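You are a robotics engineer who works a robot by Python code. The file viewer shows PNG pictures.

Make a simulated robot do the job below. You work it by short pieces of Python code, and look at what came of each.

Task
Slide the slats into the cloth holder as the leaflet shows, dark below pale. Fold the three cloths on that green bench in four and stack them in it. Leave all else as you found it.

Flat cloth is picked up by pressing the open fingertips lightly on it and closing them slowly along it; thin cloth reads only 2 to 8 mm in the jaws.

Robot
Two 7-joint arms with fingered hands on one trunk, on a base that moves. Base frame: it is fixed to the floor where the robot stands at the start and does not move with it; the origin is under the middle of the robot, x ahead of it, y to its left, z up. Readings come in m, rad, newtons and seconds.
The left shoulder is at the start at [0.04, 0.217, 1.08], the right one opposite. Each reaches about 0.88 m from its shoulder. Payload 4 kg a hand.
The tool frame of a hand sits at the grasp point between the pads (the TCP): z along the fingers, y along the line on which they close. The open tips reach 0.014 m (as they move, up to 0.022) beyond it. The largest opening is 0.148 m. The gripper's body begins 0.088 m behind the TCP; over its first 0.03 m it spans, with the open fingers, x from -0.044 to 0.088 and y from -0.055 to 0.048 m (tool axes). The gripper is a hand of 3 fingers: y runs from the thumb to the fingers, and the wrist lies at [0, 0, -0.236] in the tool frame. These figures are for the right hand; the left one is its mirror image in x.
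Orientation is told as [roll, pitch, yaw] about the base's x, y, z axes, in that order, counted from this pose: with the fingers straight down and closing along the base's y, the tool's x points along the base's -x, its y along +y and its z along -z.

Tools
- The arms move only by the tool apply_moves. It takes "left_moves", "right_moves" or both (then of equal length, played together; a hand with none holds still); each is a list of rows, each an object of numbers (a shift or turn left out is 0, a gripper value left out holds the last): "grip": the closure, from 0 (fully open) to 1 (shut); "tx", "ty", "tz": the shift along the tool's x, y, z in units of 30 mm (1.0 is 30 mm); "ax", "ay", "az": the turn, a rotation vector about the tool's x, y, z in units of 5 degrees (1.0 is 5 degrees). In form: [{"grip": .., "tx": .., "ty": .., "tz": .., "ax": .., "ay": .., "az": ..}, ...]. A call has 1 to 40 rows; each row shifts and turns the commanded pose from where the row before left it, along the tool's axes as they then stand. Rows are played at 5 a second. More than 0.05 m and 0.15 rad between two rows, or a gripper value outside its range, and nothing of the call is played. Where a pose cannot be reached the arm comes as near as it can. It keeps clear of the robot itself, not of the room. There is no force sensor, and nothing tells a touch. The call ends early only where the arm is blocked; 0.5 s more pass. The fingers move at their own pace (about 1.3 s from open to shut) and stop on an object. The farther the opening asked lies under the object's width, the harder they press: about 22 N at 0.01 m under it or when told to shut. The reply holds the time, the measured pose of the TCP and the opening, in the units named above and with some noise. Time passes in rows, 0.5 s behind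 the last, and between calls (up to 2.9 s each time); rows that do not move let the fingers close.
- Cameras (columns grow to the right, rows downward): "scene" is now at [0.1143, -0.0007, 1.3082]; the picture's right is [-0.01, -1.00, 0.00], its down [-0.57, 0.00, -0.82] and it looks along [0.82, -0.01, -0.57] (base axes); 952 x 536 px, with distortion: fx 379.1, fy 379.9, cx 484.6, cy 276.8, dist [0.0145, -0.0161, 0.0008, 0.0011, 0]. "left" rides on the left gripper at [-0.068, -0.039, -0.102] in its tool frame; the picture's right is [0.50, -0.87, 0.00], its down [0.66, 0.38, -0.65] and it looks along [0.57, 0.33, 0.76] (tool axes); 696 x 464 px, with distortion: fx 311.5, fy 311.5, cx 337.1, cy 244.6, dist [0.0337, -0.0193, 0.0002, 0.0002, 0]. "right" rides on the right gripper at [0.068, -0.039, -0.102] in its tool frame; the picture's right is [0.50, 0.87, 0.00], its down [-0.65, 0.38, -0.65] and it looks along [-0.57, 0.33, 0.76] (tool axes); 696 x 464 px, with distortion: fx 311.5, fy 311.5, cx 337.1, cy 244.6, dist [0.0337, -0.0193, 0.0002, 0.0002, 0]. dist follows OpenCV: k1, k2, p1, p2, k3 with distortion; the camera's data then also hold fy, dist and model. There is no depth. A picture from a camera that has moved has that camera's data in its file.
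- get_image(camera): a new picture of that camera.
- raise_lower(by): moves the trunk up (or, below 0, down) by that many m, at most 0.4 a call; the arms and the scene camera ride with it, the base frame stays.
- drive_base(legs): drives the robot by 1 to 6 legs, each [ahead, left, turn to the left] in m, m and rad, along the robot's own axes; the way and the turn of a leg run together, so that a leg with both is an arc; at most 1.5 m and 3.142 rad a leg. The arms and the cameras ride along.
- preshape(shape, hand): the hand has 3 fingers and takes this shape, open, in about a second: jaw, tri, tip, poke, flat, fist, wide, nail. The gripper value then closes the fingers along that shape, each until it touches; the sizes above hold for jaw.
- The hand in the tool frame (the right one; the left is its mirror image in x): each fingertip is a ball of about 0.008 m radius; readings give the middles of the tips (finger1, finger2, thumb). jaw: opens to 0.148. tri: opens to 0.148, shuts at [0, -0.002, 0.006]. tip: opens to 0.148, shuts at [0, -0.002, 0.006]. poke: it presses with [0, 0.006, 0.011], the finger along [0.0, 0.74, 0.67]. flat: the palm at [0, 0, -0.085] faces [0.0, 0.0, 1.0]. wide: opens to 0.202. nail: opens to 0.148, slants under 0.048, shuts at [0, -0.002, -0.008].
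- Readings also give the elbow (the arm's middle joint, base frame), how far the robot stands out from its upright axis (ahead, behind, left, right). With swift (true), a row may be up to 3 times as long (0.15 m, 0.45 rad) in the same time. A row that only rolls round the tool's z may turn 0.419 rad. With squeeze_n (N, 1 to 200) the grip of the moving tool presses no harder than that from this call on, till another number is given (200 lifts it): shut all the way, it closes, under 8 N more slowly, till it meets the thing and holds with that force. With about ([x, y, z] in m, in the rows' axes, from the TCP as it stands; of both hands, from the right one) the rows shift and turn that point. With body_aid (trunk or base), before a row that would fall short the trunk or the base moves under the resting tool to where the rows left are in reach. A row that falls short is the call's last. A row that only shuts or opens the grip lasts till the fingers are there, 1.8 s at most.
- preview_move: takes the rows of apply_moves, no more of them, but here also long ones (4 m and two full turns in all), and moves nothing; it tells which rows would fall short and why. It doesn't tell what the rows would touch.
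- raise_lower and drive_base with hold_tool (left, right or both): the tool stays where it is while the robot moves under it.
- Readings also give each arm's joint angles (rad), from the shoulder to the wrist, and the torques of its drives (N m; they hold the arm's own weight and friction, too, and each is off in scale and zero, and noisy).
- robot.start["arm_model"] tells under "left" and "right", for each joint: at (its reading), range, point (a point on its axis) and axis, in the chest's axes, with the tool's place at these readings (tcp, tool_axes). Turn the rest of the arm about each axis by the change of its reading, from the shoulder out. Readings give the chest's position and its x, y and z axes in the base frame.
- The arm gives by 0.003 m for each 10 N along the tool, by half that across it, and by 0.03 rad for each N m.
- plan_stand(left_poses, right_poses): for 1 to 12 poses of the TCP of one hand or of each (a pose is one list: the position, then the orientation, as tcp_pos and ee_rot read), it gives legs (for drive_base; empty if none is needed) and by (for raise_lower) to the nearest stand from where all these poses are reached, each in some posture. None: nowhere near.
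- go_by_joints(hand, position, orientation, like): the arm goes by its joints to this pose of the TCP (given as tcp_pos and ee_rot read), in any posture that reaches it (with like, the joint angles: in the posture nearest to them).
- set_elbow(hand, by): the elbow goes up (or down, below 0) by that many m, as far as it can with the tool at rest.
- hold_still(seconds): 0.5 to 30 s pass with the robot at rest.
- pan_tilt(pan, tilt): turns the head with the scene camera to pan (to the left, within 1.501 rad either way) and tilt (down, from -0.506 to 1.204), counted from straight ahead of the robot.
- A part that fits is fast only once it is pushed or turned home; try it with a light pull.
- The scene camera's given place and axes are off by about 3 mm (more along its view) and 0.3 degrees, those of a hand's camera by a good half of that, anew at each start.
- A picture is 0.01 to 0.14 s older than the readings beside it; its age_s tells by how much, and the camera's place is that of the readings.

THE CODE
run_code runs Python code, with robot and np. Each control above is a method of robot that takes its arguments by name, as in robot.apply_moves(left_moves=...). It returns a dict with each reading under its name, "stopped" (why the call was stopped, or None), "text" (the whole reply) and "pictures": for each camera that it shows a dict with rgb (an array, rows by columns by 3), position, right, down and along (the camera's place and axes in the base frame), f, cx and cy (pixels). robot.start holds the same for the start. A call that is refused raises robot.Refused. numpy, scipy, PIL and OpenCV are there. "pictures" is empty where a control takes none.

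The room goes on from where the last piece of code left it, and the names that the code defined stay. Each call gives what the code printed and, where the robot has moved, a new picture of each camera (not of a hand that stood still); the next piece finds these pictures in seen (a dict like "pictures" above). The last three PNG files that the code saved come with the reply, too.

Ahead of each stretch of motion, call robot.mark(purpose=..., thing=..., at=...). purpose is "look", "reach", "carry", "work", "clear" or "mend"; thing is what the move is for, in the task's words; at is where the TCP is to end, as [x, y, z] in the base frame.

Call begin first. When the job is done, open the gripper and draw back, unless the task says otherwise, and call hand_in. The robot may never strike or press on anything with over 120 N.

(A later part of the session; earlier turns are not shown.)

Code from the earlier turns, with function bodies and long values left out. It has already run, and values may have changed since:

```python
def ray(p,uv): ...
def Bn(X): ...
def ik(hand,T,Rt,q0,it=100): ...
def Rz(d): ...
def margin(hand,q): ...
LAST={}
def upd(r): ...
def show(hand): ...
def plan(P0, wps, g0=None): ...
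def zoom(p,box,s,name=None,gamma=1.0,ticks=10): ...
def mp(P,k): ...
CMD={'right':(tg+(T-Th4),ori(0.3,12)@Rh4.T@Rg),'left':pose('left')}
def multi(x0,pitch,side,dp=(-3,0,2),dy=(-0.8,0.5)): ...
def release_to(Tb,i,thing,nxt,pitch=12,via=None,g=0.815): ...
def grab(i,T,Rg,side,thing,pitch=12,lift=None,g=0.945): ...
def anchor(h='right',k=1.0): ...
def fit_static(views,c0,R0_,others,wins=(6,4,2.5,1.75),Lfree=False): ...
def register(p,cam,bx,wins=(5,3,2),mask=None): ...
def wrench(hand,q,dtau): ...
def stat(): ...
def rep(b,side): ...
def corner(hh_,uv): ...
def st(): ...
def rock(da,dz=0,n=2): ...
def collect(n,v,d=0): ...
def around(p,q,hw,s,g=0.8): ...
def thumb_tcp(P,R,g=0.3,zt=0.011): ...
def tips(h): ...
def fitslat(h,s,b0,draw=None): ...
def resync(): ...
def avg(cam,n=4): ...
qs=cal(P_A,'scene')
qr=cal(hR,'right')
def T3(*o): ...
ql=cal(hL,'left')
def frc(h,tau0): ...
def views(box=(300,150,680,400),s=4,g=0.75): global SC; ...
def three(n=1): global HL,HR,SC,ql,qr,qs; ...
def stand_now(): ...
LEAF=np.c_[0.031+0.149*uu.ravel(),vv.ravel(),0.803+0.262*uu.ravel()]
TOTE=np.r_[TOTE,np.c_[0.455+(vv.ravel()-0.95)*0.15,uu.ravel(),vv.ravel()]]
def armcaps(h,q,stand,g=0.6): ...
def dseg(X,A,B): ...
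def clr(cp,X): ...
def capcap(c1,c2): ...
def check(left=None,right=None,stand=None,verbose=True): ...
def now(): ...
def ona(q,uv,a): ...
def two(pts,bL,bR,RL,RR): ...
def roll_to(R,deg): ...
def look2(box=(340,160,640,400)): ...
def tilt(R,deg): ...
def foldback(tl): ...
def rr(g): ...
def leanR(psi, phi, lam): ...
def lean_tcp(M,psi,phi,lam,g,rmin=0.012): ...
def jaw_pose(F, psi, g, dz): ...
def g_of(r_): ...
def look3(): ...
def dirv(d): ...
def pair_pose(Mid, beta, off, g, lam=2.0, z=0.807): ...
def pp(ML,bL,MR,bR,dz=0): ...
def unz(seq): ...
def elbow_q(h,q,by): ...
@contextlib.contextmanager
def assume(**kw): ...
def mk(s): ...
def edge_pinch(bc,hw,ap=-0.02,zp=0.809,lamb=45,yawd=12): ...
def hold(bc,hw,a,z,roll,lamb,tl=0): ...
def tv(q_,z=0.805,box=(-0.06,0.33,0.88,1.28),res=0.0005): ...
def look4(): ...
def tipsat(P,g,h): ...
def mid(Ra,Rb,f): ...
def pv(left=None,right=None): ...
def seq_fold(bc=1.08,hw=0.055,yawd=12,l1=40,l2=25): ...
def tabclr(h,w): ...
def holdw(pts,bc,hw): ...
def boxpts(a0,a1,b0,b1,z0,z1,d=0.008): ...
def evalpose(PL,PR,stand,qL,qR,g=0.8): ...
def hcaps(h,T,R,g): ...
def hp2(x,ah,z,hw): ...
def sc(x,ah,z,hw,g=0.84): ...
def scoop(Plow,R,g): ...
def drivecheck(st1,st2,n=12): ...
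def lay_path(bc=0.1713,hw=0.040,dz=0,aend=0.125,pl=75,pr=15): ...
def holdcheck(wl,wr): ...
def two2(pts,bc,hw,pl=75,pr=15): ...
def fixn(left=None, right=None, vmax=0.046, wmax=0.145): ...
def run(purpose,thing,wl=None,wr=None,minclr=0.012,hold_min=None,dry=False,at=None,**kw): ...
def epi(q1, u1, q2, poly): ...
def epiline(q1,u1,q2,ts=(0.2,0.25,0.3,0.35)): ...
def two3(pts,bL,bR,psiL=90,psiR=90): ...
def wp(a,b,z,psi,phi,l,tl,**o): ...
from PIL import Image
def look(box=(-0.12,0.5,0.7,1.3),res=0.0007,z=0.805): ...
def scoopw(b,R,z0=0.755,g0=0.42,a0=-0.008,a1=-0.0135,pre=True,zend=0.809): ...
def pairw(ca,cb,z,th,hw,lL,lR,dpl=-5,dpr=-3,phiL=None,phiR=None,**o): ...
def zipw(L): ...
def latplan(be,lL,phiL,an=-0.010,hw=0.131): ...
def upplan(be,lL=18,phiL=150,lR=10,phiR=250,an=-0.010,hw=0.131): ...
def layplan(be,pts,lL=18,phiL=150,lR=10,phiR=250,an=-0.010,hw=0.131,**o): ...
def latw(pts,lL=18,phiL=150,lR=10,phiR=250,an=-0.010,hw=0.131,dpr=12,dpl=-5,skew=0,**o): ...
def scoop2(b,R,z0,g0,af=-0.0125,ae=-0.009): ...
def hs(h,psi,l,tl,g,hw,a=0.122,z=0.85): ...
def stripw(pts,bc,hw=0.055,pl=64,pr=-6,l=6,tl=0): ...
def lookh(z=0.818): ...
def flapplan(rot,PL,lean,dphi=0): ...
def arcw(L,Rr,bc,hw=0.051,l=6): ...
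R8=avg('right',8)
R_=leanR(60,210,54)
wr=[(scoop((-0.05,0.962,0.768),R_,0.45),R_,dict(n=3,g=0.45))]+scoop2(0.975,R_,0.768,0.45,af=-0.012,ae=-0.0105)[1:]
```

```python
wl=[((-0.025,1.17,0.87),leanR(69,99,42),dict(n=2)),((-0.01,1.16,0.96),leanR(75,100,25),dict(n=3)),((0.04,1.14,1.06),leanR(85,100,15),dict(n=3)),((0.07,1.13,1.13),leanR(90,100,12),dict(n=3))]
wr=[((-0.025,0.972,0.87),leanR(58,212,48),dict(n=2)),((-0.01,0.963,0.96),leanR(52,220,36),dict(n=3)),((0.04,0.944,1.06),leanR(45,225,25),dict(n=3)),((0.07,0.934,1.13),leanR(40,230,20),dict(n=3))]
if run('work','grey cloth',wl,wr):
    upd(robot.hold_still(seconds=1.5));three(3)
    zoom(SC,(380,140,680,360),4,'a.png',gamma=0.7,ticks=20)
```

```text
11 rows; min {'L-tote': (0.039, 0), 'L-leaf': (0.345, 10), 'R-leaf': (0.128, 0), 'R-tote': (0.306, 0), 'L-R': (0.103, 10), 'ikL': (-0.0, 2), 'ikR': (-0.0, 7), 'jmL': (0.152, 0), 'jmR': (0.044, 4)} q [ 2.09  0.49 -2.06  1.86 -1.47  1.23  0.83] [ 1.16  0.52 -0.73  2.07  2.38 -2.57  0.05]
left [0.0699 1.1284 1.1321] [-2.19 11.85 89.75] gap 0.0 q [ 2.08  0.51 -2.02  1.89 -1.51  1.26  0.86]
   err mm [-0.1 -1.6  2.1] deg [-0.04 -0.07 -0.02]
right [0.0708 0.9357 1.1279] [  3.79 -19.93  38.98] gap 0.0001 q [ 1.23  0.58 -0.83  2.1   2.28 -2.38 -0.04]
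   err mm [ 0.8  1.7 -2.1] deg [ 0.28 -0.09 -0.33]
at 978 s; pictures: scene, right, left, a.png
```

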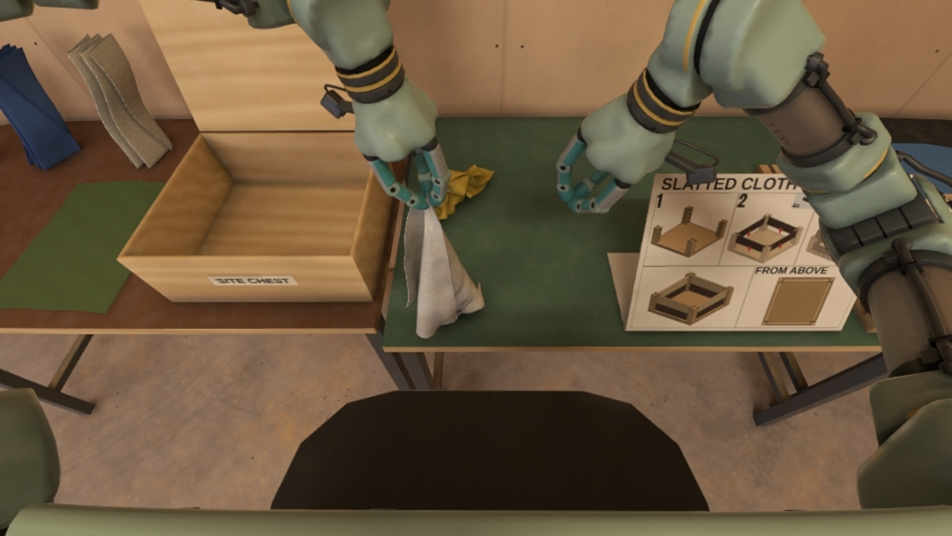

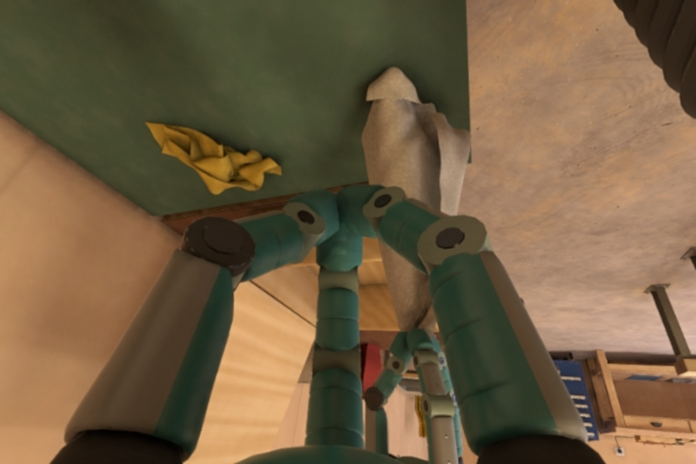

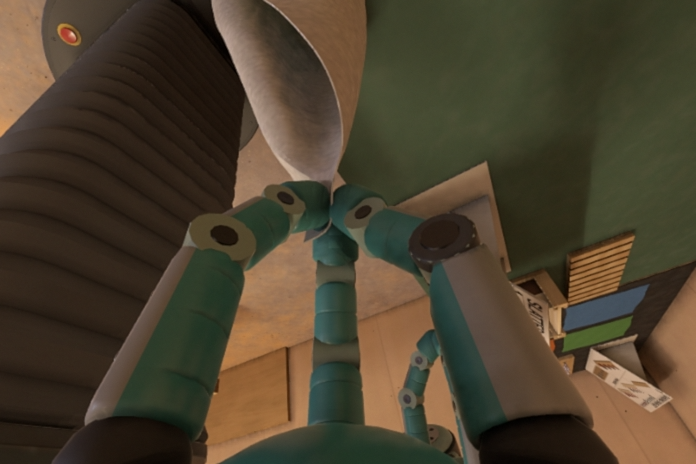

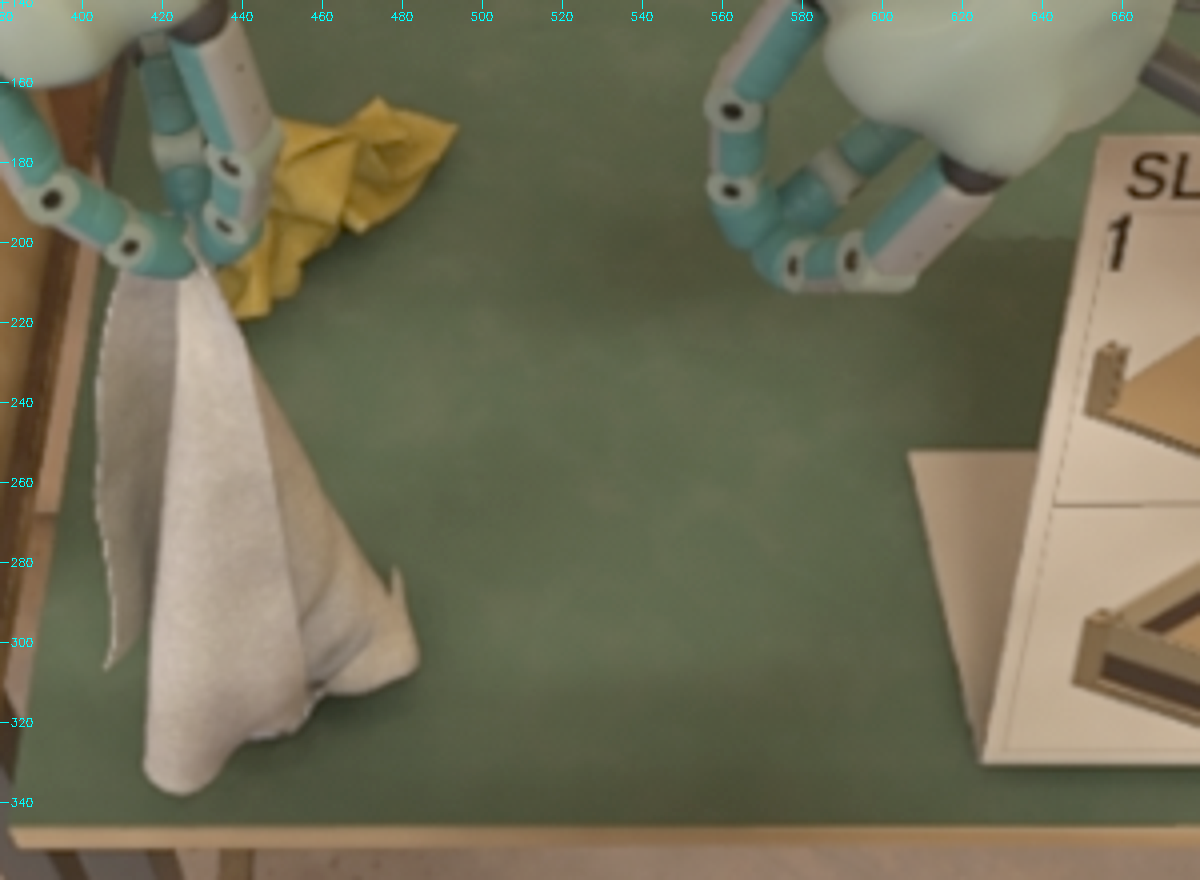

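```python
wl=[((0.10,1.11,1.22),leanR(125,105,14),dict(n=5)),((0.12,1.08,1.29),leanR(172,115,16),dict(n=6))]
wr=[((0.05,0.90,1.09),leanR(35,245,45),dict(n=5,g=0.7)),((0.04,0.91,1.05),leanR(30,255,68),dict(n=6,g=0.6))]
if run('mend','grey cloth',wl,wr):
    upd(robot.hold_still(seconds=2));three(4)
    zoom(SC,(380,60,600,330),3.6,'a.png',gamma=0.7,ticks=20)
```

```text
11 rows; min {'L-tote': (0.233, 0), 'L-leaf': (0.34, 1), 'R-leaf': (0.09, 10), 'R-tote': (0.371, 10), 'L-R': (0.106, 0), 'ikL': (-0.0, 10), 'ikR': (-0.0, 4), 'jmL': (0.556, 0), 'jmR': (0.294, 4)} q [ 2.29  0.32 -1.99  1.46 -1.26  1.49  1.96] [ 0.28  0.36  0.15  2.04  2.17 -1.99 -0.88]
left [0.1217 1.0796 1.2897] [ 13.54   8.7  172.78] gap 0.0 q [ 2.3   0.32 -1.97  1.46 -1.28  1.5   1.97]
   err mm [ 1.7 -0.4 -0.3] deg [-0.02 -0.06 -0.25]
right [0.039  0.911  1.0486] [ 60.14 -40.87   5.53] gap 0.0576 q [ 0.28  0.34  0.18  2.06  2.18 -2.04 -0.84]
   err mm [-1.   1.  -1.4] deg [-0.09  0.09 -0.08]
at 988 s; pictures: scene, right, left, a.png
```

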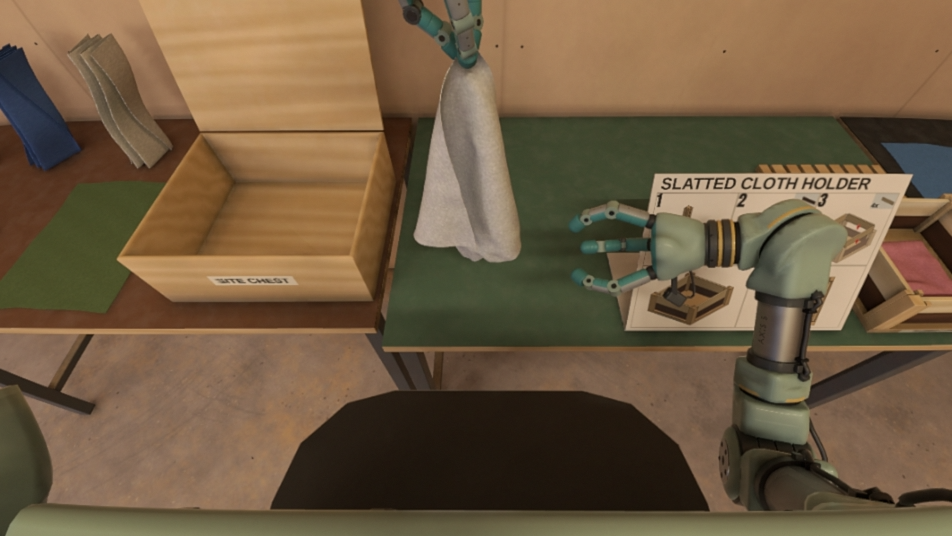

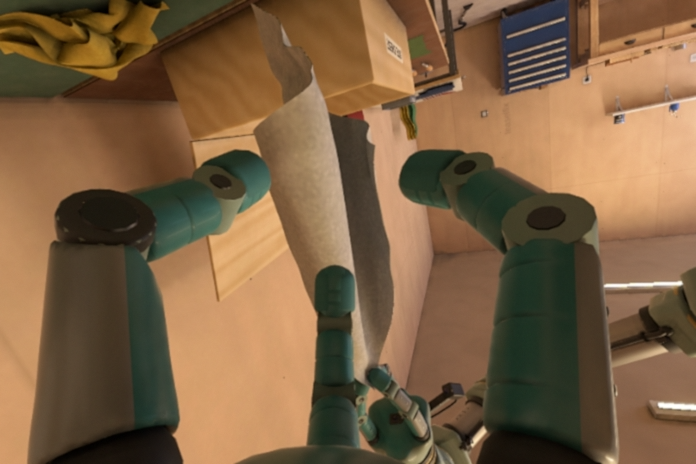

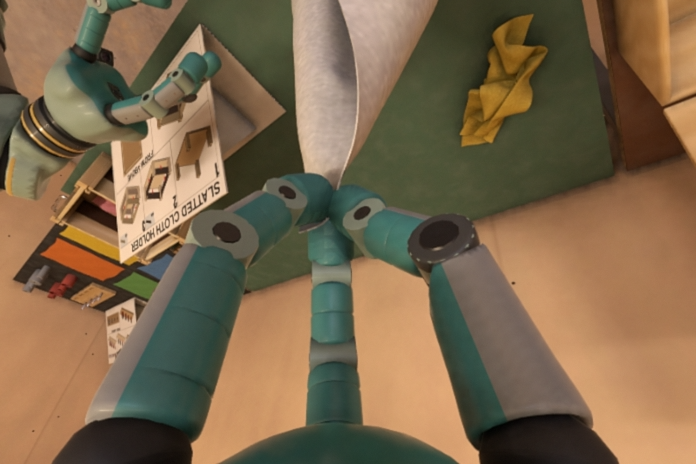

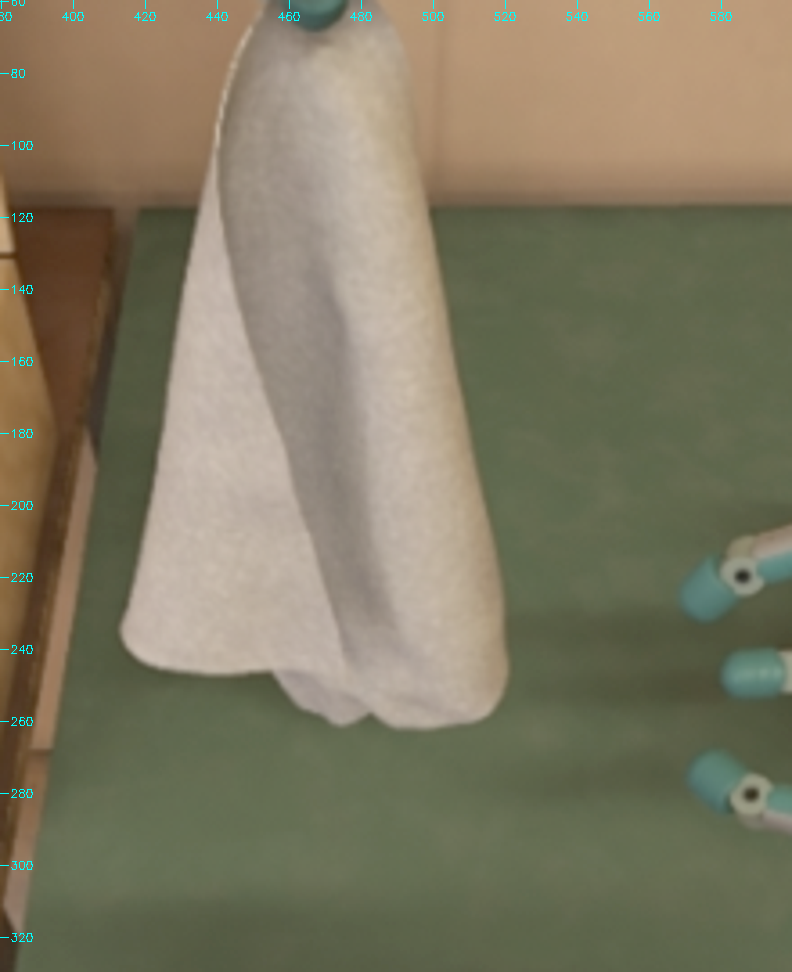

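```python
S8=avg('scene',8);R8=avg('right',8)
a1=zoom(S8,(440,200,530,270),8,gamma=0.9);a2=zoom(R8,(290,70,416,168),5.72,gamma=0.55)
a1=(np.clip((a1.astype(float)-110)*2.2,0,255)).astype(np.uint8)
Image.fromarray(np.hstack([a1[:560],a2[:560]])).save('a.png')
print('D',T3((qs,(476,246)),(qr,(368,122))))
for u in[(374,145),(378,190),(388,240)]: print(u,epi(qr,u,qs,[(476,246),(470,220),(460,185),(447,145),(440,110)]))
for u in[(350,118),(332,114)]: print(u,epi(qr,u,qs,[(476,246),(455,246),(430,246),(414,238)]))
for u in[(313,72),(300,48),(283,103),(256,130),(252,5)]: print(u,epi(qr,u,qs,[(456,246),(465,257),(476,261),(483,257),(492,262),(513,259),(520,245),(518,215)]))
```

```text
D (array([0.0649, 1.0699, 1.0111]), [array([-0.9,  4.7]), array([-5.8,  7.5])])
(374, 145) (array([0.0573, 1.069 , 1.0255]), np.float64(3.0))
(378, 190) (array([0.0625, 1.0729, 1.0643]), np.float64(0.0))
(388, 240) (array([0.0647, 1.0808, 1.1156]), np.float64(0.3))
(350, 118) (array([0.085 , 1.1063, 0.9975]), np.float64(0.0))
(332, 114) (array([0.0888, 1.0712, 0.9926]), np.float64(0.1))
(313, 72) (array([0.1073, 1.0968, 0.9519]), np.float64(0.0))
(300, 48) (array([0.1118, 1.091 , 0.932 ]), np.float64(0.1))
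(283, 103) (array([0.093 , 0.9983, 0.9842]), np.float64(0.2))
(256, 130) (array([0.1188, 0.9977, 0.995 ]), np.float64(0.1))
(252, 5) (array([0.1223, 1.0465, 0.907 ]), np.float64(0.0))
at 988 s; pictures: a.png
```

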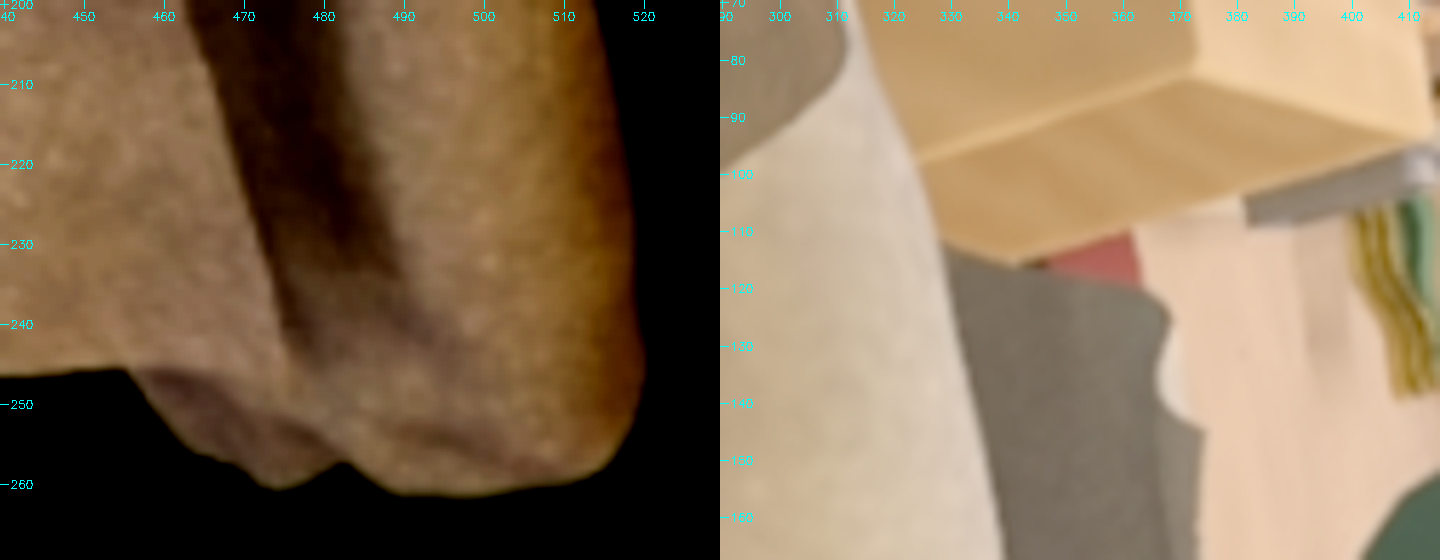

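```python
import inspect, time
show('left'); show('right')
```

```text
left [0.1216 1.0792 1.2901] [ 13.69   8.71 172.73] gap 0.0 q [ 2.3   0.32 -1.97  1.46 -1.28  1.5   1.97]
right [0.0399 0.9107 1.0488] [ 60.22 -40.91   5.37] gap 0.0576 q [ 0.28  0.34  0.18  2.06  2.18 -2.04 -0.84]
at 988 s; pictures: none, as the robot has not moved
```

```python
three(4)
Image.fromarray(SC['rgb']).save('a.png')
zoom(SC,(380,60,560,340),4,'b.png',gamma=0.7,ticks=20)
zoom(HR,(150,0,600,330),2.4,'c.png',gamma=0.7,ticks=20)
```

```text
at 988 s; pictures: a.png, b.png, c.png
```

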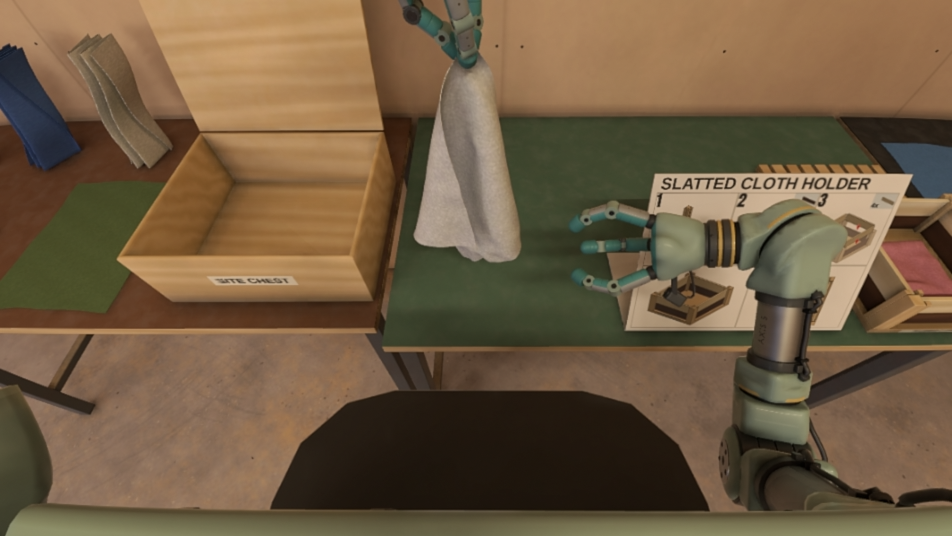

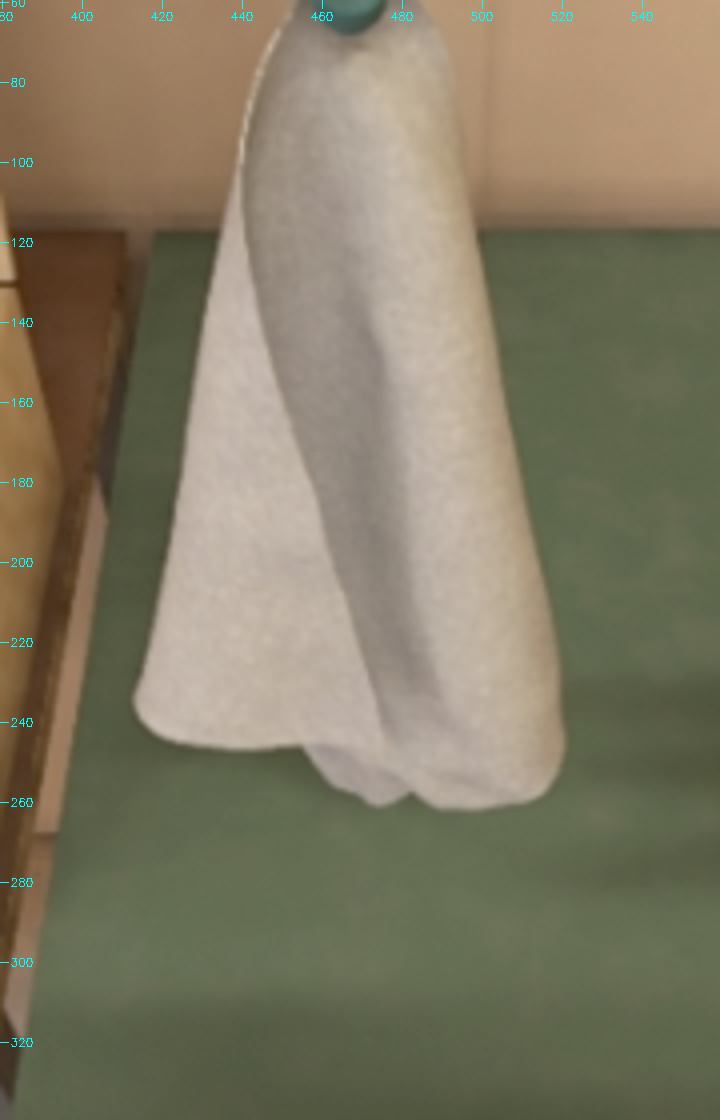

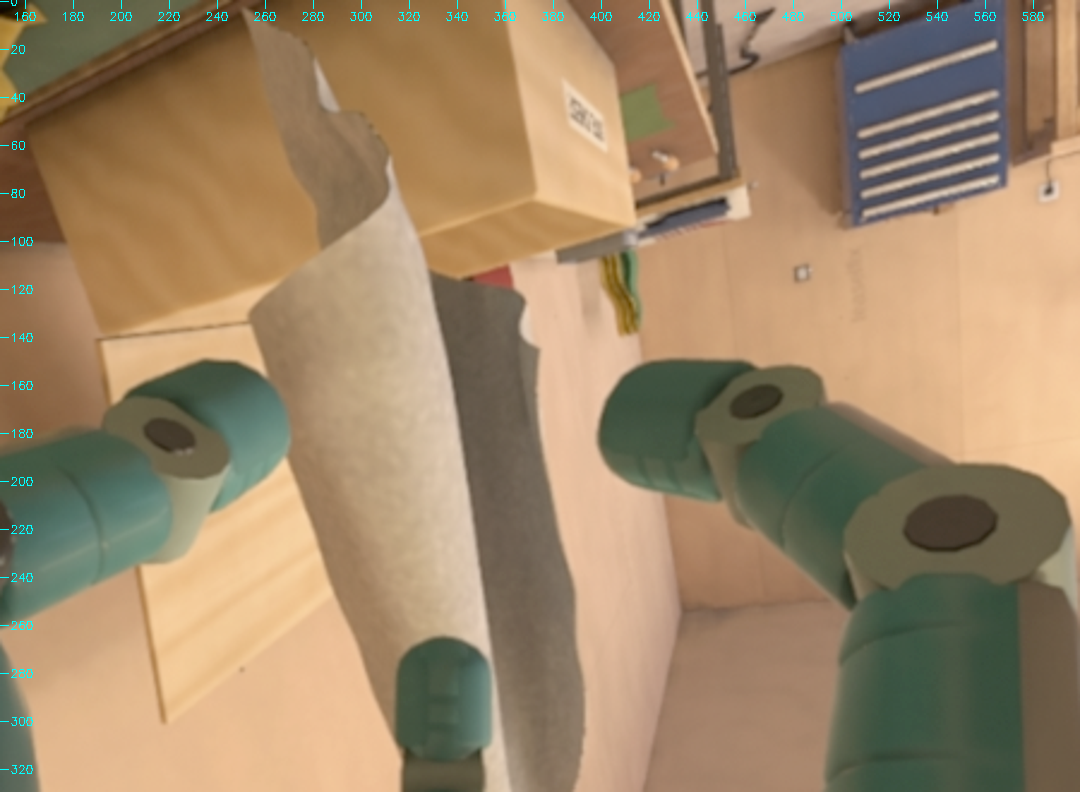

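```python
three(8)
def zc(p,box,s,name,lo=2,hi=98,ticks=10):
    im=p['rgb'].astype(float);x0,y0,x1,y1=box;sub=im[y0:y1,x0:x1];l,h=np.percentile(sub,lo),np.percentile(sub,hi)
    zoom(np.clip((im-l)/(h-l)*255,0,255).astype(np.uint8),box,s,name,ticks=ticks)
zc(SC,(430,190,530,280),10,'a.png',lo=40,hi=100)
zc(HR,(310,90,410,250),7,'b.png',lo=0,hi=70)
Image.fromarray(HL['rgb']).save('c.png')
print(T3((qs,(476,246)),(qr,(374,145))))
for u in [(476,246),(472,230),(466,206),(458,176),(448,140)]: print(u,epi(qs,u,qr,[(374,145),(374,180),(382,215),(389,245),(393,280),(390,320)]))
```

```text
(array([0.059 , 1.0686, 1.0268]), [array([-0.3,  1.4]), array([-1.8,  2.1])])
(476, 246) (array([0.0582, 1.068 , 1.0314]), np.float64(0.3))
(472, 230) (array([0.0644, 1.0733, 1.0608]), np.float64(0.2))
(466, 206) (array([0.0648, 1.0799, 1.1092]), np.float64(0.1))
(458, 176) (array([0.0694, 1.088 , 1.157 ]), np.float64(0.3))
(448, 140) (array([0.0811, 1.0975, 1.2008]), np.float64(0.1))
at 988 s; pictures: a.png, b.png, c.png
```

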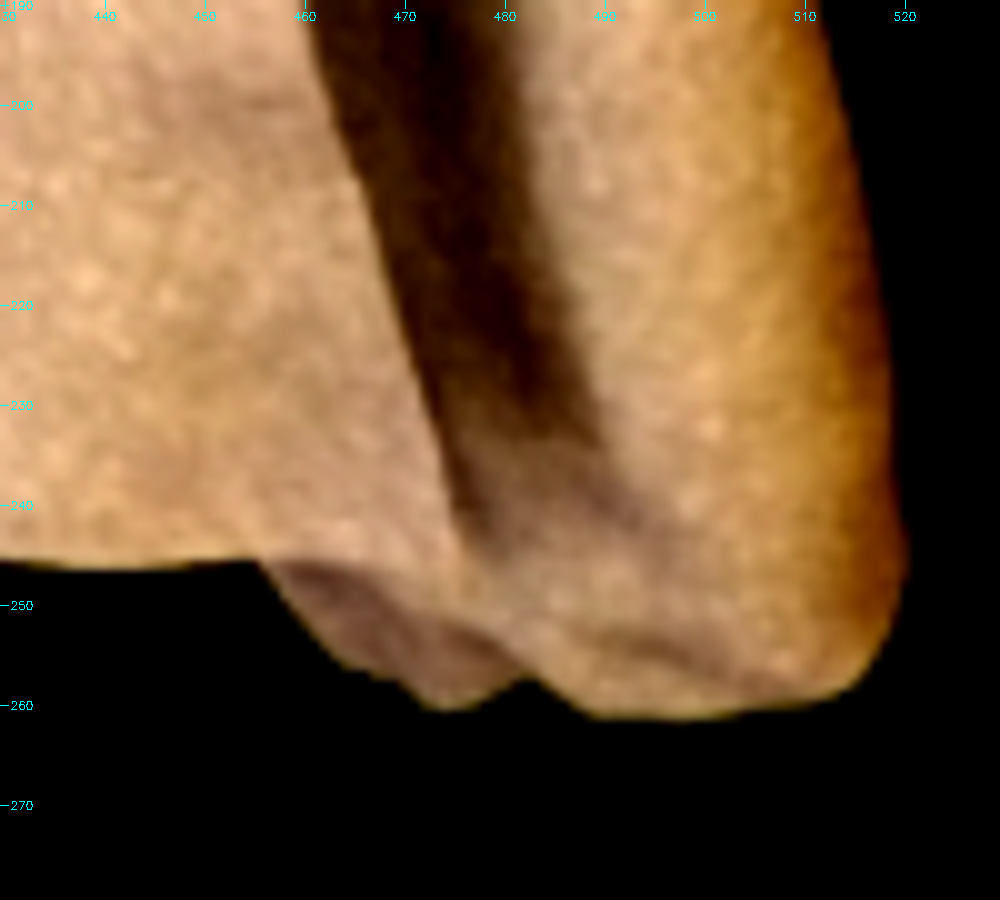

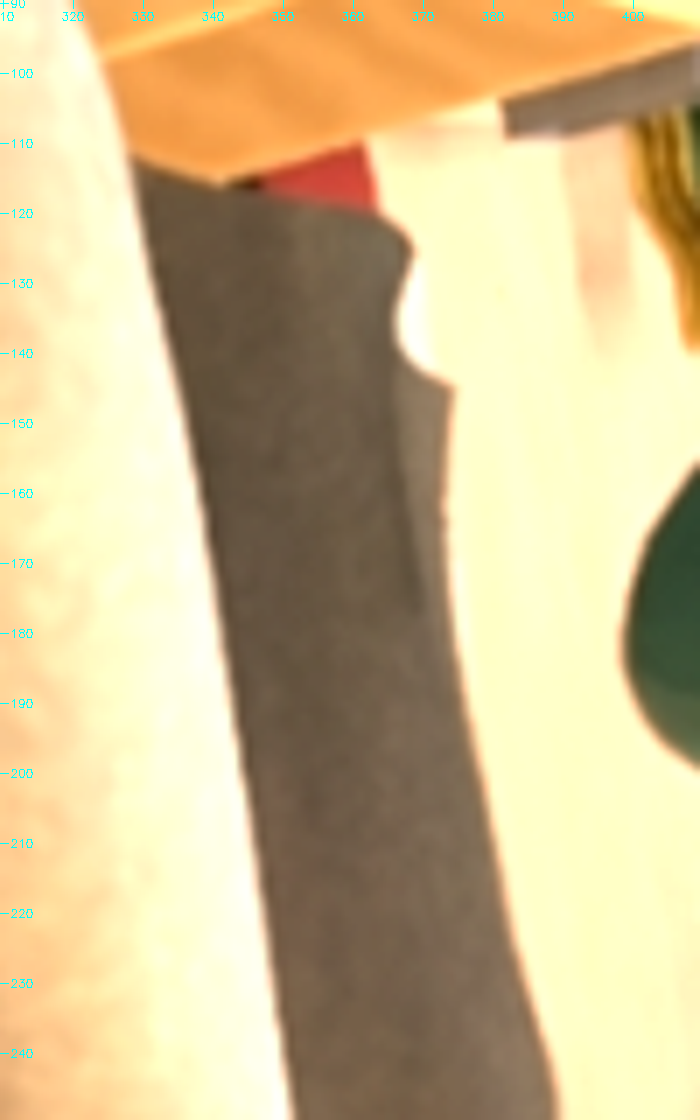

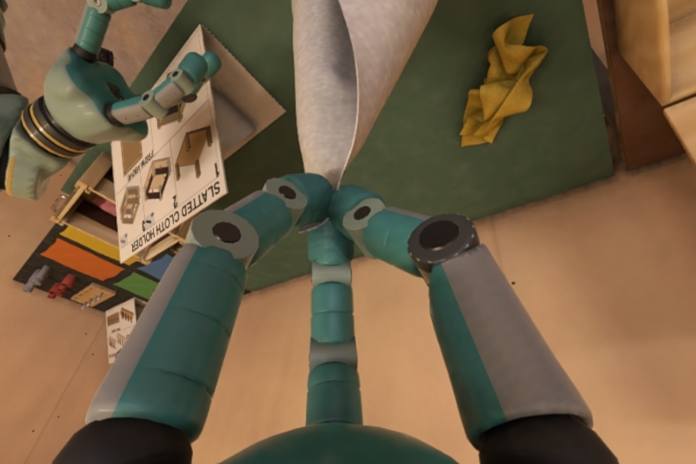

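```python
print('cam R',Bn(np.array(qr['position'])).round(3),'cam S',Bn(np.array(qs['position'])).round(3),'cam L',Bn(np.array(ql['position'])).round(3))
for u in [(476,246),(477,249),(477,252)]: print(u,T3((qs,u),(qr,(374,145))))
print('bottom hem')
for u in [(470,249),(463,246),(456,245),(440,246),(425,245),(415,238)]: print(u,epi(qs,u,qr,[(374,145),(369,143),(366,137),(367,129),(368,124),(363,120),(341,116),(328,112)]))
print('lobe hem')
for u in [(489,260),(498,261),(510,259),(516,255),(520,245)]: print(u,epi(qs,u,qr,[(310,63),(311,78),(300,90),(283,103),(270,114),(254,131)]))
# silhouettes at z
for z in (1.02,1.045,1.07):
    print('z',z)
    for nm,q,poly in [('S right',qs,[(500,130),(510,180),(518,220),(520,245),(516,255)]),('R near',qr,[(311,63),(322,92),(329,115),(339,165),(345,210),(352,250)]),('R far',qr,[(254,131),(268,180),(290,250)])]:
        o=Bn(np.array(q['position']))
        for u in poly:
            d=Bn(np.array(q['position'])+ray(q,np.array(u,float)))-o
            if nm[0]=='S': X=o+d*(z-o[2])/d[2]; print('  ',nm,u,X.round(3))
            elif z==1.045:
                X=o+d*(1.02-o[1])/d[1]; print('  ',nm,u,X.round(3))
```

```text
cam R [-0.014  0.799  1.017] cam S [-0.298  1.052  1.481] cam L [0.05  1.151 1.368]
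(476, 246) (array([0.059 , 1.0686, 1.0268]), [array([-0.3,  1.4]), array([-1.8,  2.1])])
(477, 249) (array([0.0568, 1.0666, 1.0255]), [array([-0. ,  0.1]), array([-0.2,  0.2])])
(477, 252) (array([0.0548, 1.0661, 1.0242]), [array([ 0.3, -1.3]), array([ 1.7, -2. ])])
bottom hem
(470, 249) (array([0.0646, 1.0777, 1.0158]), np.float64(0.1))
(463, 246) (array([0.0678, 1.0885, 1.0191]), np.float64(0.1))
(456, 245) (array([0.0888, 1.1019, 0.9954]), np.float64(0.2))
(440, 246) (array([0.0834, 1.1273, 0.9995]), np.float64(0.2))
(425, 245) (array([0.0807, 1.1505, 1.0054]), np.float64(0.2))
(415, 238) (array([0.0885, 1.1661, 1.0133]), np.float64(0.1))
lobe hem
(489, 260) (array([0.0875, 1.0478, 0.956 ]), np.float64(0.8))
(498, 261) (array([0.0821, 1.0325, 0.9605]), np.float64(0.2))
(510, 259) (array([0.0766, 1.0131, 0.9737]), np.float64(0.4))
(516, 255) (array([0.0809, 1.0033, 0.979 ]), np.float64(0.4))
(520, 245) (array([0.0964, 0.9964, 0.986 ]), np.float64(0.2))
z 1.02
   S right (500, 130) [0.357 1.026 1.02 ]
   S right (510, 180) [0.215 1.011 1.02 ]
   S right (518, 220) [0.121 1.001 1.02 ]
   S right (520, 245) [0.069 1.    1.02 ]
   S right (516, 255) [0.05  1.007 1.02 ]
z 1.045
   S right (500, 130) [0.322 1.027 1.045]
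   S right (510, 180) [0.187 1.013 1.045]
   S right (518, 220) [0.098 1.004 1.045]
   S right (520, 245) [0.049 1.003 1.045]
   S right (516, 255) [0.031 1.01  1.045]
   R near (311, 63) [0.076 1.02  0.963]
   R near (322, 92) [0.073 1.02  0.982]
   R near (329, 115) [0.072 1.02  0.997]
   R near (339, 165) [0.073 1.02  1.032]
   R near (345, 210) [0.077 1.02  1.066]
   R near (352, 250) [0.079 1.02  1.099]
   R far (254, 131) [0.136 1.02  0.993]
   R far (268, 180) [0.137 1.02  1.031]
   R far (290, 250) [0.136 1.02  1.094]
z 1.07
   S right (500, 130) [0.286 1.029 1.07 ]
   S right (510, 180) [0.159 1.015 1.07 ]
   S right (518, 220) [0.075 1.007 1.07 ]
   S right (520, 245) [0.029 1.006 1.07 ]
   S right (516, 255) [0.012 1.012 1.07 ]
at 988 s; pictures: none, as the robot has not moved
```

```python
P=np.array([0.067,1.0835,1.039]);RP=leanR(-15,240,72);zt=RP[:,2];print(zt)
wr=[(P-0.11*zt,RP,dict(n=4,g=0.72)),(P-0.052*zt,RP,dict(n=3,g=0.72))]
o=check(None,wr);print(pv(None,wr))
# follow-up check
def lev(f,span,R1,L1,PL0,PR0,RL0,RR0,RL1,RR1):
    c=(1-f)*(PL0+PR0)/2+f*(L1+R1)/2
    d0=(PL0-PR0)/np.linalg.norm(PL0-PR0);d1=(L1-R1)/np.linalg.norm(L1-R1);om=np.arccos(d0@d1);d=(np.sin((1-f)*om)*d0+np.sin(f*om)*d1)/np.sin(om)
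    return (c+d*span/2,mid(RL0,RL1,f),{}),(c-d*span/2,mid(RR0,RR1,f),{})
PL0,RL0=CMD['left']
for pl,pr in [(190,-70),(175,-60),(200,-50)]:
    RL1=leanR(pl,150,18);RR1=leanR(pr,250,10)
    L=[lev(f,0.25,np.array([-0.016,1.17,1.12]),np.array([0.246,1.17,1.12]),PL0,P,RL0,RP,RL1,RR1) for f in (0.2,0.4,0.6,0.8,1)]
    for l,r in L: l[2]['n']=3;r[2]['n']=3
    wl2=[(None,None,dict(n=9))]+[l for l,r in L];wr2=wr+[(P,RP,dict(n=2,g=1))]+[r for l,r in L]
    a,b=latw([(1.19,1.095),(1.155,1.064),(1.085,1.045),(0.94,0.912),(1.0,0.918),(1.045,0.905),(1.08,0.872),(1.10,0.832)],an=-0.016,dpl=pl,dpr=pr)
    wl2+=a;wr2+=b;fixn(wl2,wr2);print(pl,pr);o=check(wl2,wr2)
print(robot.start['arm_model']['left'] if False else [j['range'] for j in robot.start['arm_model']['left']['joints']] if 'joints' in robot.start['arm_model']['left'] else robot.start['arm_model']['left'].keys())
```

```text
[ 0.4755  0.8236 -0.309 ]
7 rows; min {'L-tote': (0.379, 0), 'L-leaf': (0.36, 0), 'R-leaf': (0.114, 0), 'R-tote': (0.247, 6), 'L-R': (0.18, 6), 'ikL': (0.0, 0), 'ikR': (-0.0, 3), 'jmL': (0.592, 0), 'jmR': (0.104, 3)} q [ 2.3   0.32 -1.97  1.46 -1.28  1.5   1.97] [ 0.17 -0.06 -0.    2.29  1.52 -1.88 -0.26]
every row is in reach
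190 -70
51 rows; min {'L-tote': (0.106, 47), 'L-leaf': (0.126, 36), 'R-leaf': (0.1, 0), 'R-tote': (0.079, 33), 'L-R': (-0.105, 36), 'ikL': (-0.0, 39), 'ikR': (-0.149, 29), 'jmL': (0.141, 36), 'jmR': (0.02, 29)} q [ 1.41  0.11 -2.22  0.94 -1.61  0.76  2.44] [ 0.31 -0.13 -0.66  1.78  1.22 -2.54  1.42]
175 -60
51 rows; min {'L-tote': (0.098, 47), 'L-leaf': (0.126, 36), 'R-leaf': (0.1, 0), 'R-tote': (0.17, 50), 'L-R': (-0.101, 36), 'ikL': (-0.0, 39), 'ikR': (-0.0, 32), 'jmL': (0.143, 36), 'jmR': (0.057, 21)} q [ 1.41  0.11 -2.2   0.94 -1.63  0.77  2.17] [ 0.33 -0.1  -0.69  1.78  1.24 -2.52  1.28]
200 -50
51 rows; min {'L-tote': (0.106, 47), 'L-leaf': (0.126, 36), 'R-leaf': (0.1, 0), 'R-tote': (0.176, 50), 'L-R': (-0.102, 36), 'ikL': (-0.0, 39), 'ikR': (-0.0, 20), 'jmL': (0.139, 36), 'jmR': (0.104, 22)} q [ 1.42  0.1  -2.23  0.94 -1.6   0.75  2.61] [ 0.33 -0.1  -0.68  1.78  1.24 -2.52  1.1 ]
dict_keys(['at', 'range', 'point', 'axis', 'slides', 'tcp', 'tool_axes'])
at 988 s; pictures: scene
```

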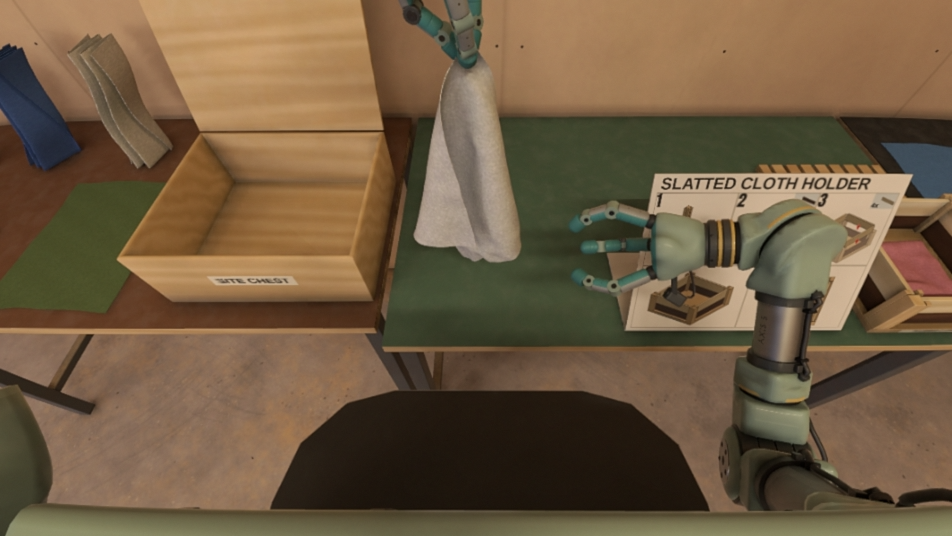

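```python
print(np.array(robot.start['arm_model']['left']['range']).round(2).tolist());print(np.array(robot.start['arm_model']['right']['range']).round(2).tolist())
print(o[:,[0,1,2,3,4,7,8]].round(3))
```

```text
[[-1.15, 2.97], [-0.4, 2.57], [-2.57, 2.57], [0.03, 2.51], [-2.86, 2.86], [-2.86, 2.86], [-3.0, 3.0]]
[[-1.15, 2.97], [-0.4, 2.57], [-2.57, 2.57], [0.03, 2.51], [-2.86, 2.86], [-2.86, 2.86], [-3.0, 3.0]]
[[ 0.373  0.357  0.1    0.364  0.228  0.585  0.433]
 [ 0.373  0.357  0.111  0.356  0.223  0.585  0.391]
 [ 0.373  0.357  0.122  0.347  0.218  0.585  0.348]
 [ 0.373  0.357  0.133  0.339  0.213  0.585  0.306]
 [ 0.373  0.357  0.145  0.332  0.209  0.585  0.264]
 [ 0.373  0.357  0.156  0.325  0.204  0.585  0.222]
 [ 0.373  0.357  0.166  0.318  0.201  0.585  0.182]
 [ 0.373  0.357  0.176  0.311  0.197  0.585  0.142]
 [ 0.373  0.357  0.187  0.304  0.193  0.585  0.104]
 [ 0.363  0.356  0.185  0.285  0.187  0.57   0.139]
 [ 0.353  0.355  0.185  0.266  0.182  0.556  0.177]
 [ 0.344  0.356  0.185  0.247  0.177  0.542  0.219]
 [ 0.332  0.355  0.185  0.232  0.172  0.529  0.259]
 [ 0.321  0.355  0.181  0.216  0.167  0.516  0.24 ]
 [ 0.31   0.355  0.178  0.201  0.163  0.503  0.198]
 [ 0.297  0.355  0.2    0.198  0.161  0.491  0.193]
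 [ 0.284  0.356  0.22   0.196  0.161  0.479  0.186]
 [ 0.27   0.357  0.24   0.194  0.157  0.468  0.177]
 [ 0.256  0.354  0.254  0.193  0.151  0.456  0.165]
 [ 0.241  0.353  0.259  0.193  0.147  0.444  0.15 ]
 [ 0.227  0.352  0.256  0.193  0.146  0.433  0.144]
 [ 0.211  0.351  0.202  0.194  0.142  0.42   0.156]
 [ 0.196  0.351  0.176  0.195  0.129  0.407  0.104]
 [ 0.181  0.352  0.158  0.197  0.119  0.394  0.132]
 [ 0.17   0.357  0.152  0.199  0.114  0.389  0.175]
 [ 0.16   0.362  0.153  0.201  0.11   0.385  0.218]
 [ 0.149  0.367  0.158  0.204  0.108  0.381  0.257]
 [ 0.148  0.354  0.166  0.206  0.092  0.381  0.288]
 [ 0.148  0.341  0.176  0.209  0.08   0.381  0.313]
 [ 0.144  0.328  0.19   0.212  0.072  0.38   0.324]
 [ 0.156  0.292  0.19   0.199  0.044  0.388  0.297]
 [ 0.175  0.257  0.192  0.187  0.015  0.395  0.271]
 [ 0.185  0.228  0.186  0.187 -0.     0.359  0.29 ]
 [ 0.201  0.201  0.18   0.186 -0.02   0.338  0.31 ]
 [ 0.223  0.176  0.175  0.186 -0.041  0.341  0.315]
 [ 0.249  0.152  0.17   0.187 -0.064  0.252  0.313]
 [ 0.252  0.126  0.165  0.187 -0.102  0.139  0.31 ]
 [ 0.244  0.155  0.151  0.206 -0.03   0.239  0.311]
 [ 0.217  0.184  0.145  0.228  0.029  0.324  0.308]
 [ 0.209  0.193  0.145  0.238  0.061  0.336  0.284]
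 [ 0.2    0.202  0.151  0.25   0.085  0.33   0.256]
 [ 0.191  0.211  0.153  0.267  0.099  0.325  0.226]
 [ 0.182  0.22   0.159  0.289  0.124  0.321  0.197]
 [ 0.172  0.229  0.139  0.313  0.147  0.319  0.168]
 [ 0.153  0.248  0.16   0.286  0.142  0.324  0.168]
 [ 0.133  0.267  0.156  0.259  0.132  0.334  0.168]
 [ 0.119  0.279  0.158  0.239  0.123  0.334  0.157]
 [ 0.106  0.289  0.164  0.22   0.115  0.338  0.145]
 [ 0.106  0.289  0.177  0.206  0.104  0.338  0.127]
 [ 0.106  0.289  0.197  0.192  0.093  0.338  0.127]
 [ 0.106  0.289  0.226  0.176  0.089  0.338  0.297]]
at 988 s; pictures: none, as the robot has not moved
```

```python
def simpath(wl,wr,stand,qL,qR,P0L,P0R,g=1.0):
    Rc=Rz(stand[3]);c=np.array(stand[:3]);Q={}
    for h,w,q,P0 in(('left',wl,qL,P0L),('right',wr,qR,P0R)):
        Ps,gs,_=plan(P0,w,g);Q[h]=[]
        for T,R in Ps:
            q,e=ik(h,Rc.T@(T-c),Rc.T@R,q,30);Q[h].append((q,e))
    out=[]
    for (a,ea),(b,eb) in zip(Q['left'],Q['right']):
        ca,cb=armcaps('left',a,stand,g),armcaps('right',b,stand,g)
        out.append([clr(ca,TOTE),clr(ca,LEAF),clr(cb,LEAF),clr(cb,TOTE),capcap(ca,cb),-ea,-eb,margin('left',a).min(),margin('right',b).min()])
    return np.array(out),a,b
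def ride(P,s0,s1):
    Rr=Rz(s1[3]-s0[3]);return (Rr@(P[0]-np.array(s0[:3]))+np.array(s1[:3]),Rr@P[1])
s0=stand_now();print(s0)
qL0=np.array(LAST['left_joint angles']);qR0=np.array([0.17,-0.06,0,2.29,1.52,-1.88,-0.26])
t0=time.time()
for st in [(-0.39,0.97,1.282,0),(-0.39,0.92,1.282,0),(-0.36,1.05,1.282,-20),(-0.36,1.12,1.282,-30),(-0.36,1.0,1.282,-15),(-0.33,0.97,1.282,0)]:
  for pl,pr,lL,phL in [(185,-55,18,150),(185,-55,18,100)]:
    RL1=leanR(pl,phL,lL);RR1=leanR(pr,250,10);A=ride((PL0,RL0),s0,st);B=ride((P,RP),s0,st)
    L=[lev(f,0.25,np.array([-0.016,1.17,1.12]),np.array([0.246,1.17,1.12]),A[0],B[0],A[1],B[1],RL1,RR1) for f in (0.2,0.4,0.6,0.8,1)]
    for l,r in L: l[2]['n']=2;r[2]['n']=2
    wl2=[l for l,r in L];wr2=[r for l,r in L]
    a,b=latw([(1.19,1.095),(1.085,1.045),(0.94,0.912),(1.045,0.905),(1.10,0.832)],an=-0.016,dpl=pl,dpr=pr,lL=lL,phiL=phL)
    wl2+=a;wr2+=b;fixn(wl2,wr2);o,a,b=simpath(wl2,wr2,st,qL0,qR0,A,B);print(st,phL,o.min(0).round(3),o[:,4].argmin(),len(o))
print(time.time()-t0)
```

```text
(np.float64(-0.3939035205443606), np.float64(1.0495229091154117), np.float64(1.2829), np.float64(-0.014588788831349005))
(-0.39, 0.97, 1.282, 0) 150 [ 0.106  0.126  0.136  0.173  0.061 -0.    -0.046  0.351  0.039] 14 28
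(-0.39, 0.97, 1.282, 0) 100 [ 0.083  0.145  0.136  0.173  0.037 -0.    -0.046  0.357  0.039] 14 28
(-0.39, 0.92, 1.282, 0) 150 [ 0.106  0.126  0.12   0.173  0.054 -0.    -0.024  0.357  0.051] 13 28
(-0.39, 0.92, 1.282, 0) 100 [ 0.083  0.145  0.12   0.173  0.027 -0.    -0.024  0.433  0.051] 14 28
(-0.36, 1.05, 1.282, -20) 150 [ 0.106  0.126  0.12   0.173  0.067 -0.    -0.     0.037  0.032] 16 30
(-0.36, 1.05, 1.282, -20) 100 [ 0.083  0.145  0.12   0.173  0.063 -0.    -0.     0.289  0.032] 16 30
(-0.36, 1.12, 1.282, -30) 150 [ 0.106  0.126  0.136  0.173  0.07  -0.    -0.     0.035  0.052] 16 30
(-0.36, 1.12, 1.282, -30) 100 [ 0.083  0.145  0.136  0.173  0.07  -0.    -0.     0.213  0.052] 16 30
(-0.36, 1.0, 1.282, -15) 150 [ 0.106  0.126  0.104  0.173  0.06  -0.    -0.046  0.058  0.03 ] 14 29
(-0.36, 1.0, 1.282, -15) 100 [ 0.083  0.145  0.104  0.173  0.054 -0.    -0.046  0.316  0.03 ] 14 29
(-0.33, 0.97, 1.282, 0) 150 [ 0.106  0.126  0.085  0.146  0.055 -0.    -0.075  0.171  0.03 ] 14 28
(-0.33, 0.97, 1.282, 0) 100 [ 0.083  0.145  0.085  0.146  0.047 -0.    -0.075  0.43   0.03 ] 14 28
7.564202308654785
at 988 s; pictures: none, as the robot has not moved
```

```python
wr=[(P-0.11*zt,RP,dict(n=6,g=0.72)),(P-0.052*zt,RP,dict(n=3,g=0.72)),(None,None,dict(n=2))]
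run('reach','grey cloth (second corner)',None,wr,at=P)
three(6)
zc(SC,(410,170,560,290),7,'a.png',lo=5,hi=100)
zoom(HR,(180,40,520,340),3.2,'b.png',gamma=0.7,ticks=20)
print(tips('right'))
```

```text
11 rows; min {'L-tote': (0.379, 0), 'L-leaf': (0.36, 0), 'R-leaf': (0.105, 0), 'R-tote': (0.247, 8), 'L-R': (0.18, 8), 'ikL': (0.0, 0), 'ikR': (-0.0, 5), 'jmL': (0.592, 0), 'jmR': (0.104, 5)} q [ 2.3   0.32 -1.97  1.46 -1.28  1.5   1.97] [ 0.17 -0.07  0.    2.29  1.52 -1.88 -0.26]
right [0.0408 1.0432 1.0528] [ 71.32 -14.32 -25.23] gap 0.0398 q [ 0.17 -0.07  0.01  2.32  1.53 -1.9  -0.25]
   err mm [-1.5  2.5 -2.3] deg [-0.11 -0.02  0.02]
[[0.0207 1.0636 1.0575]
 [0.0635 1.0434 1.0703]
 [0.0453 1.0371 1.0248]]
at 991 s; pictures: scene, right, a.png, b.png
```

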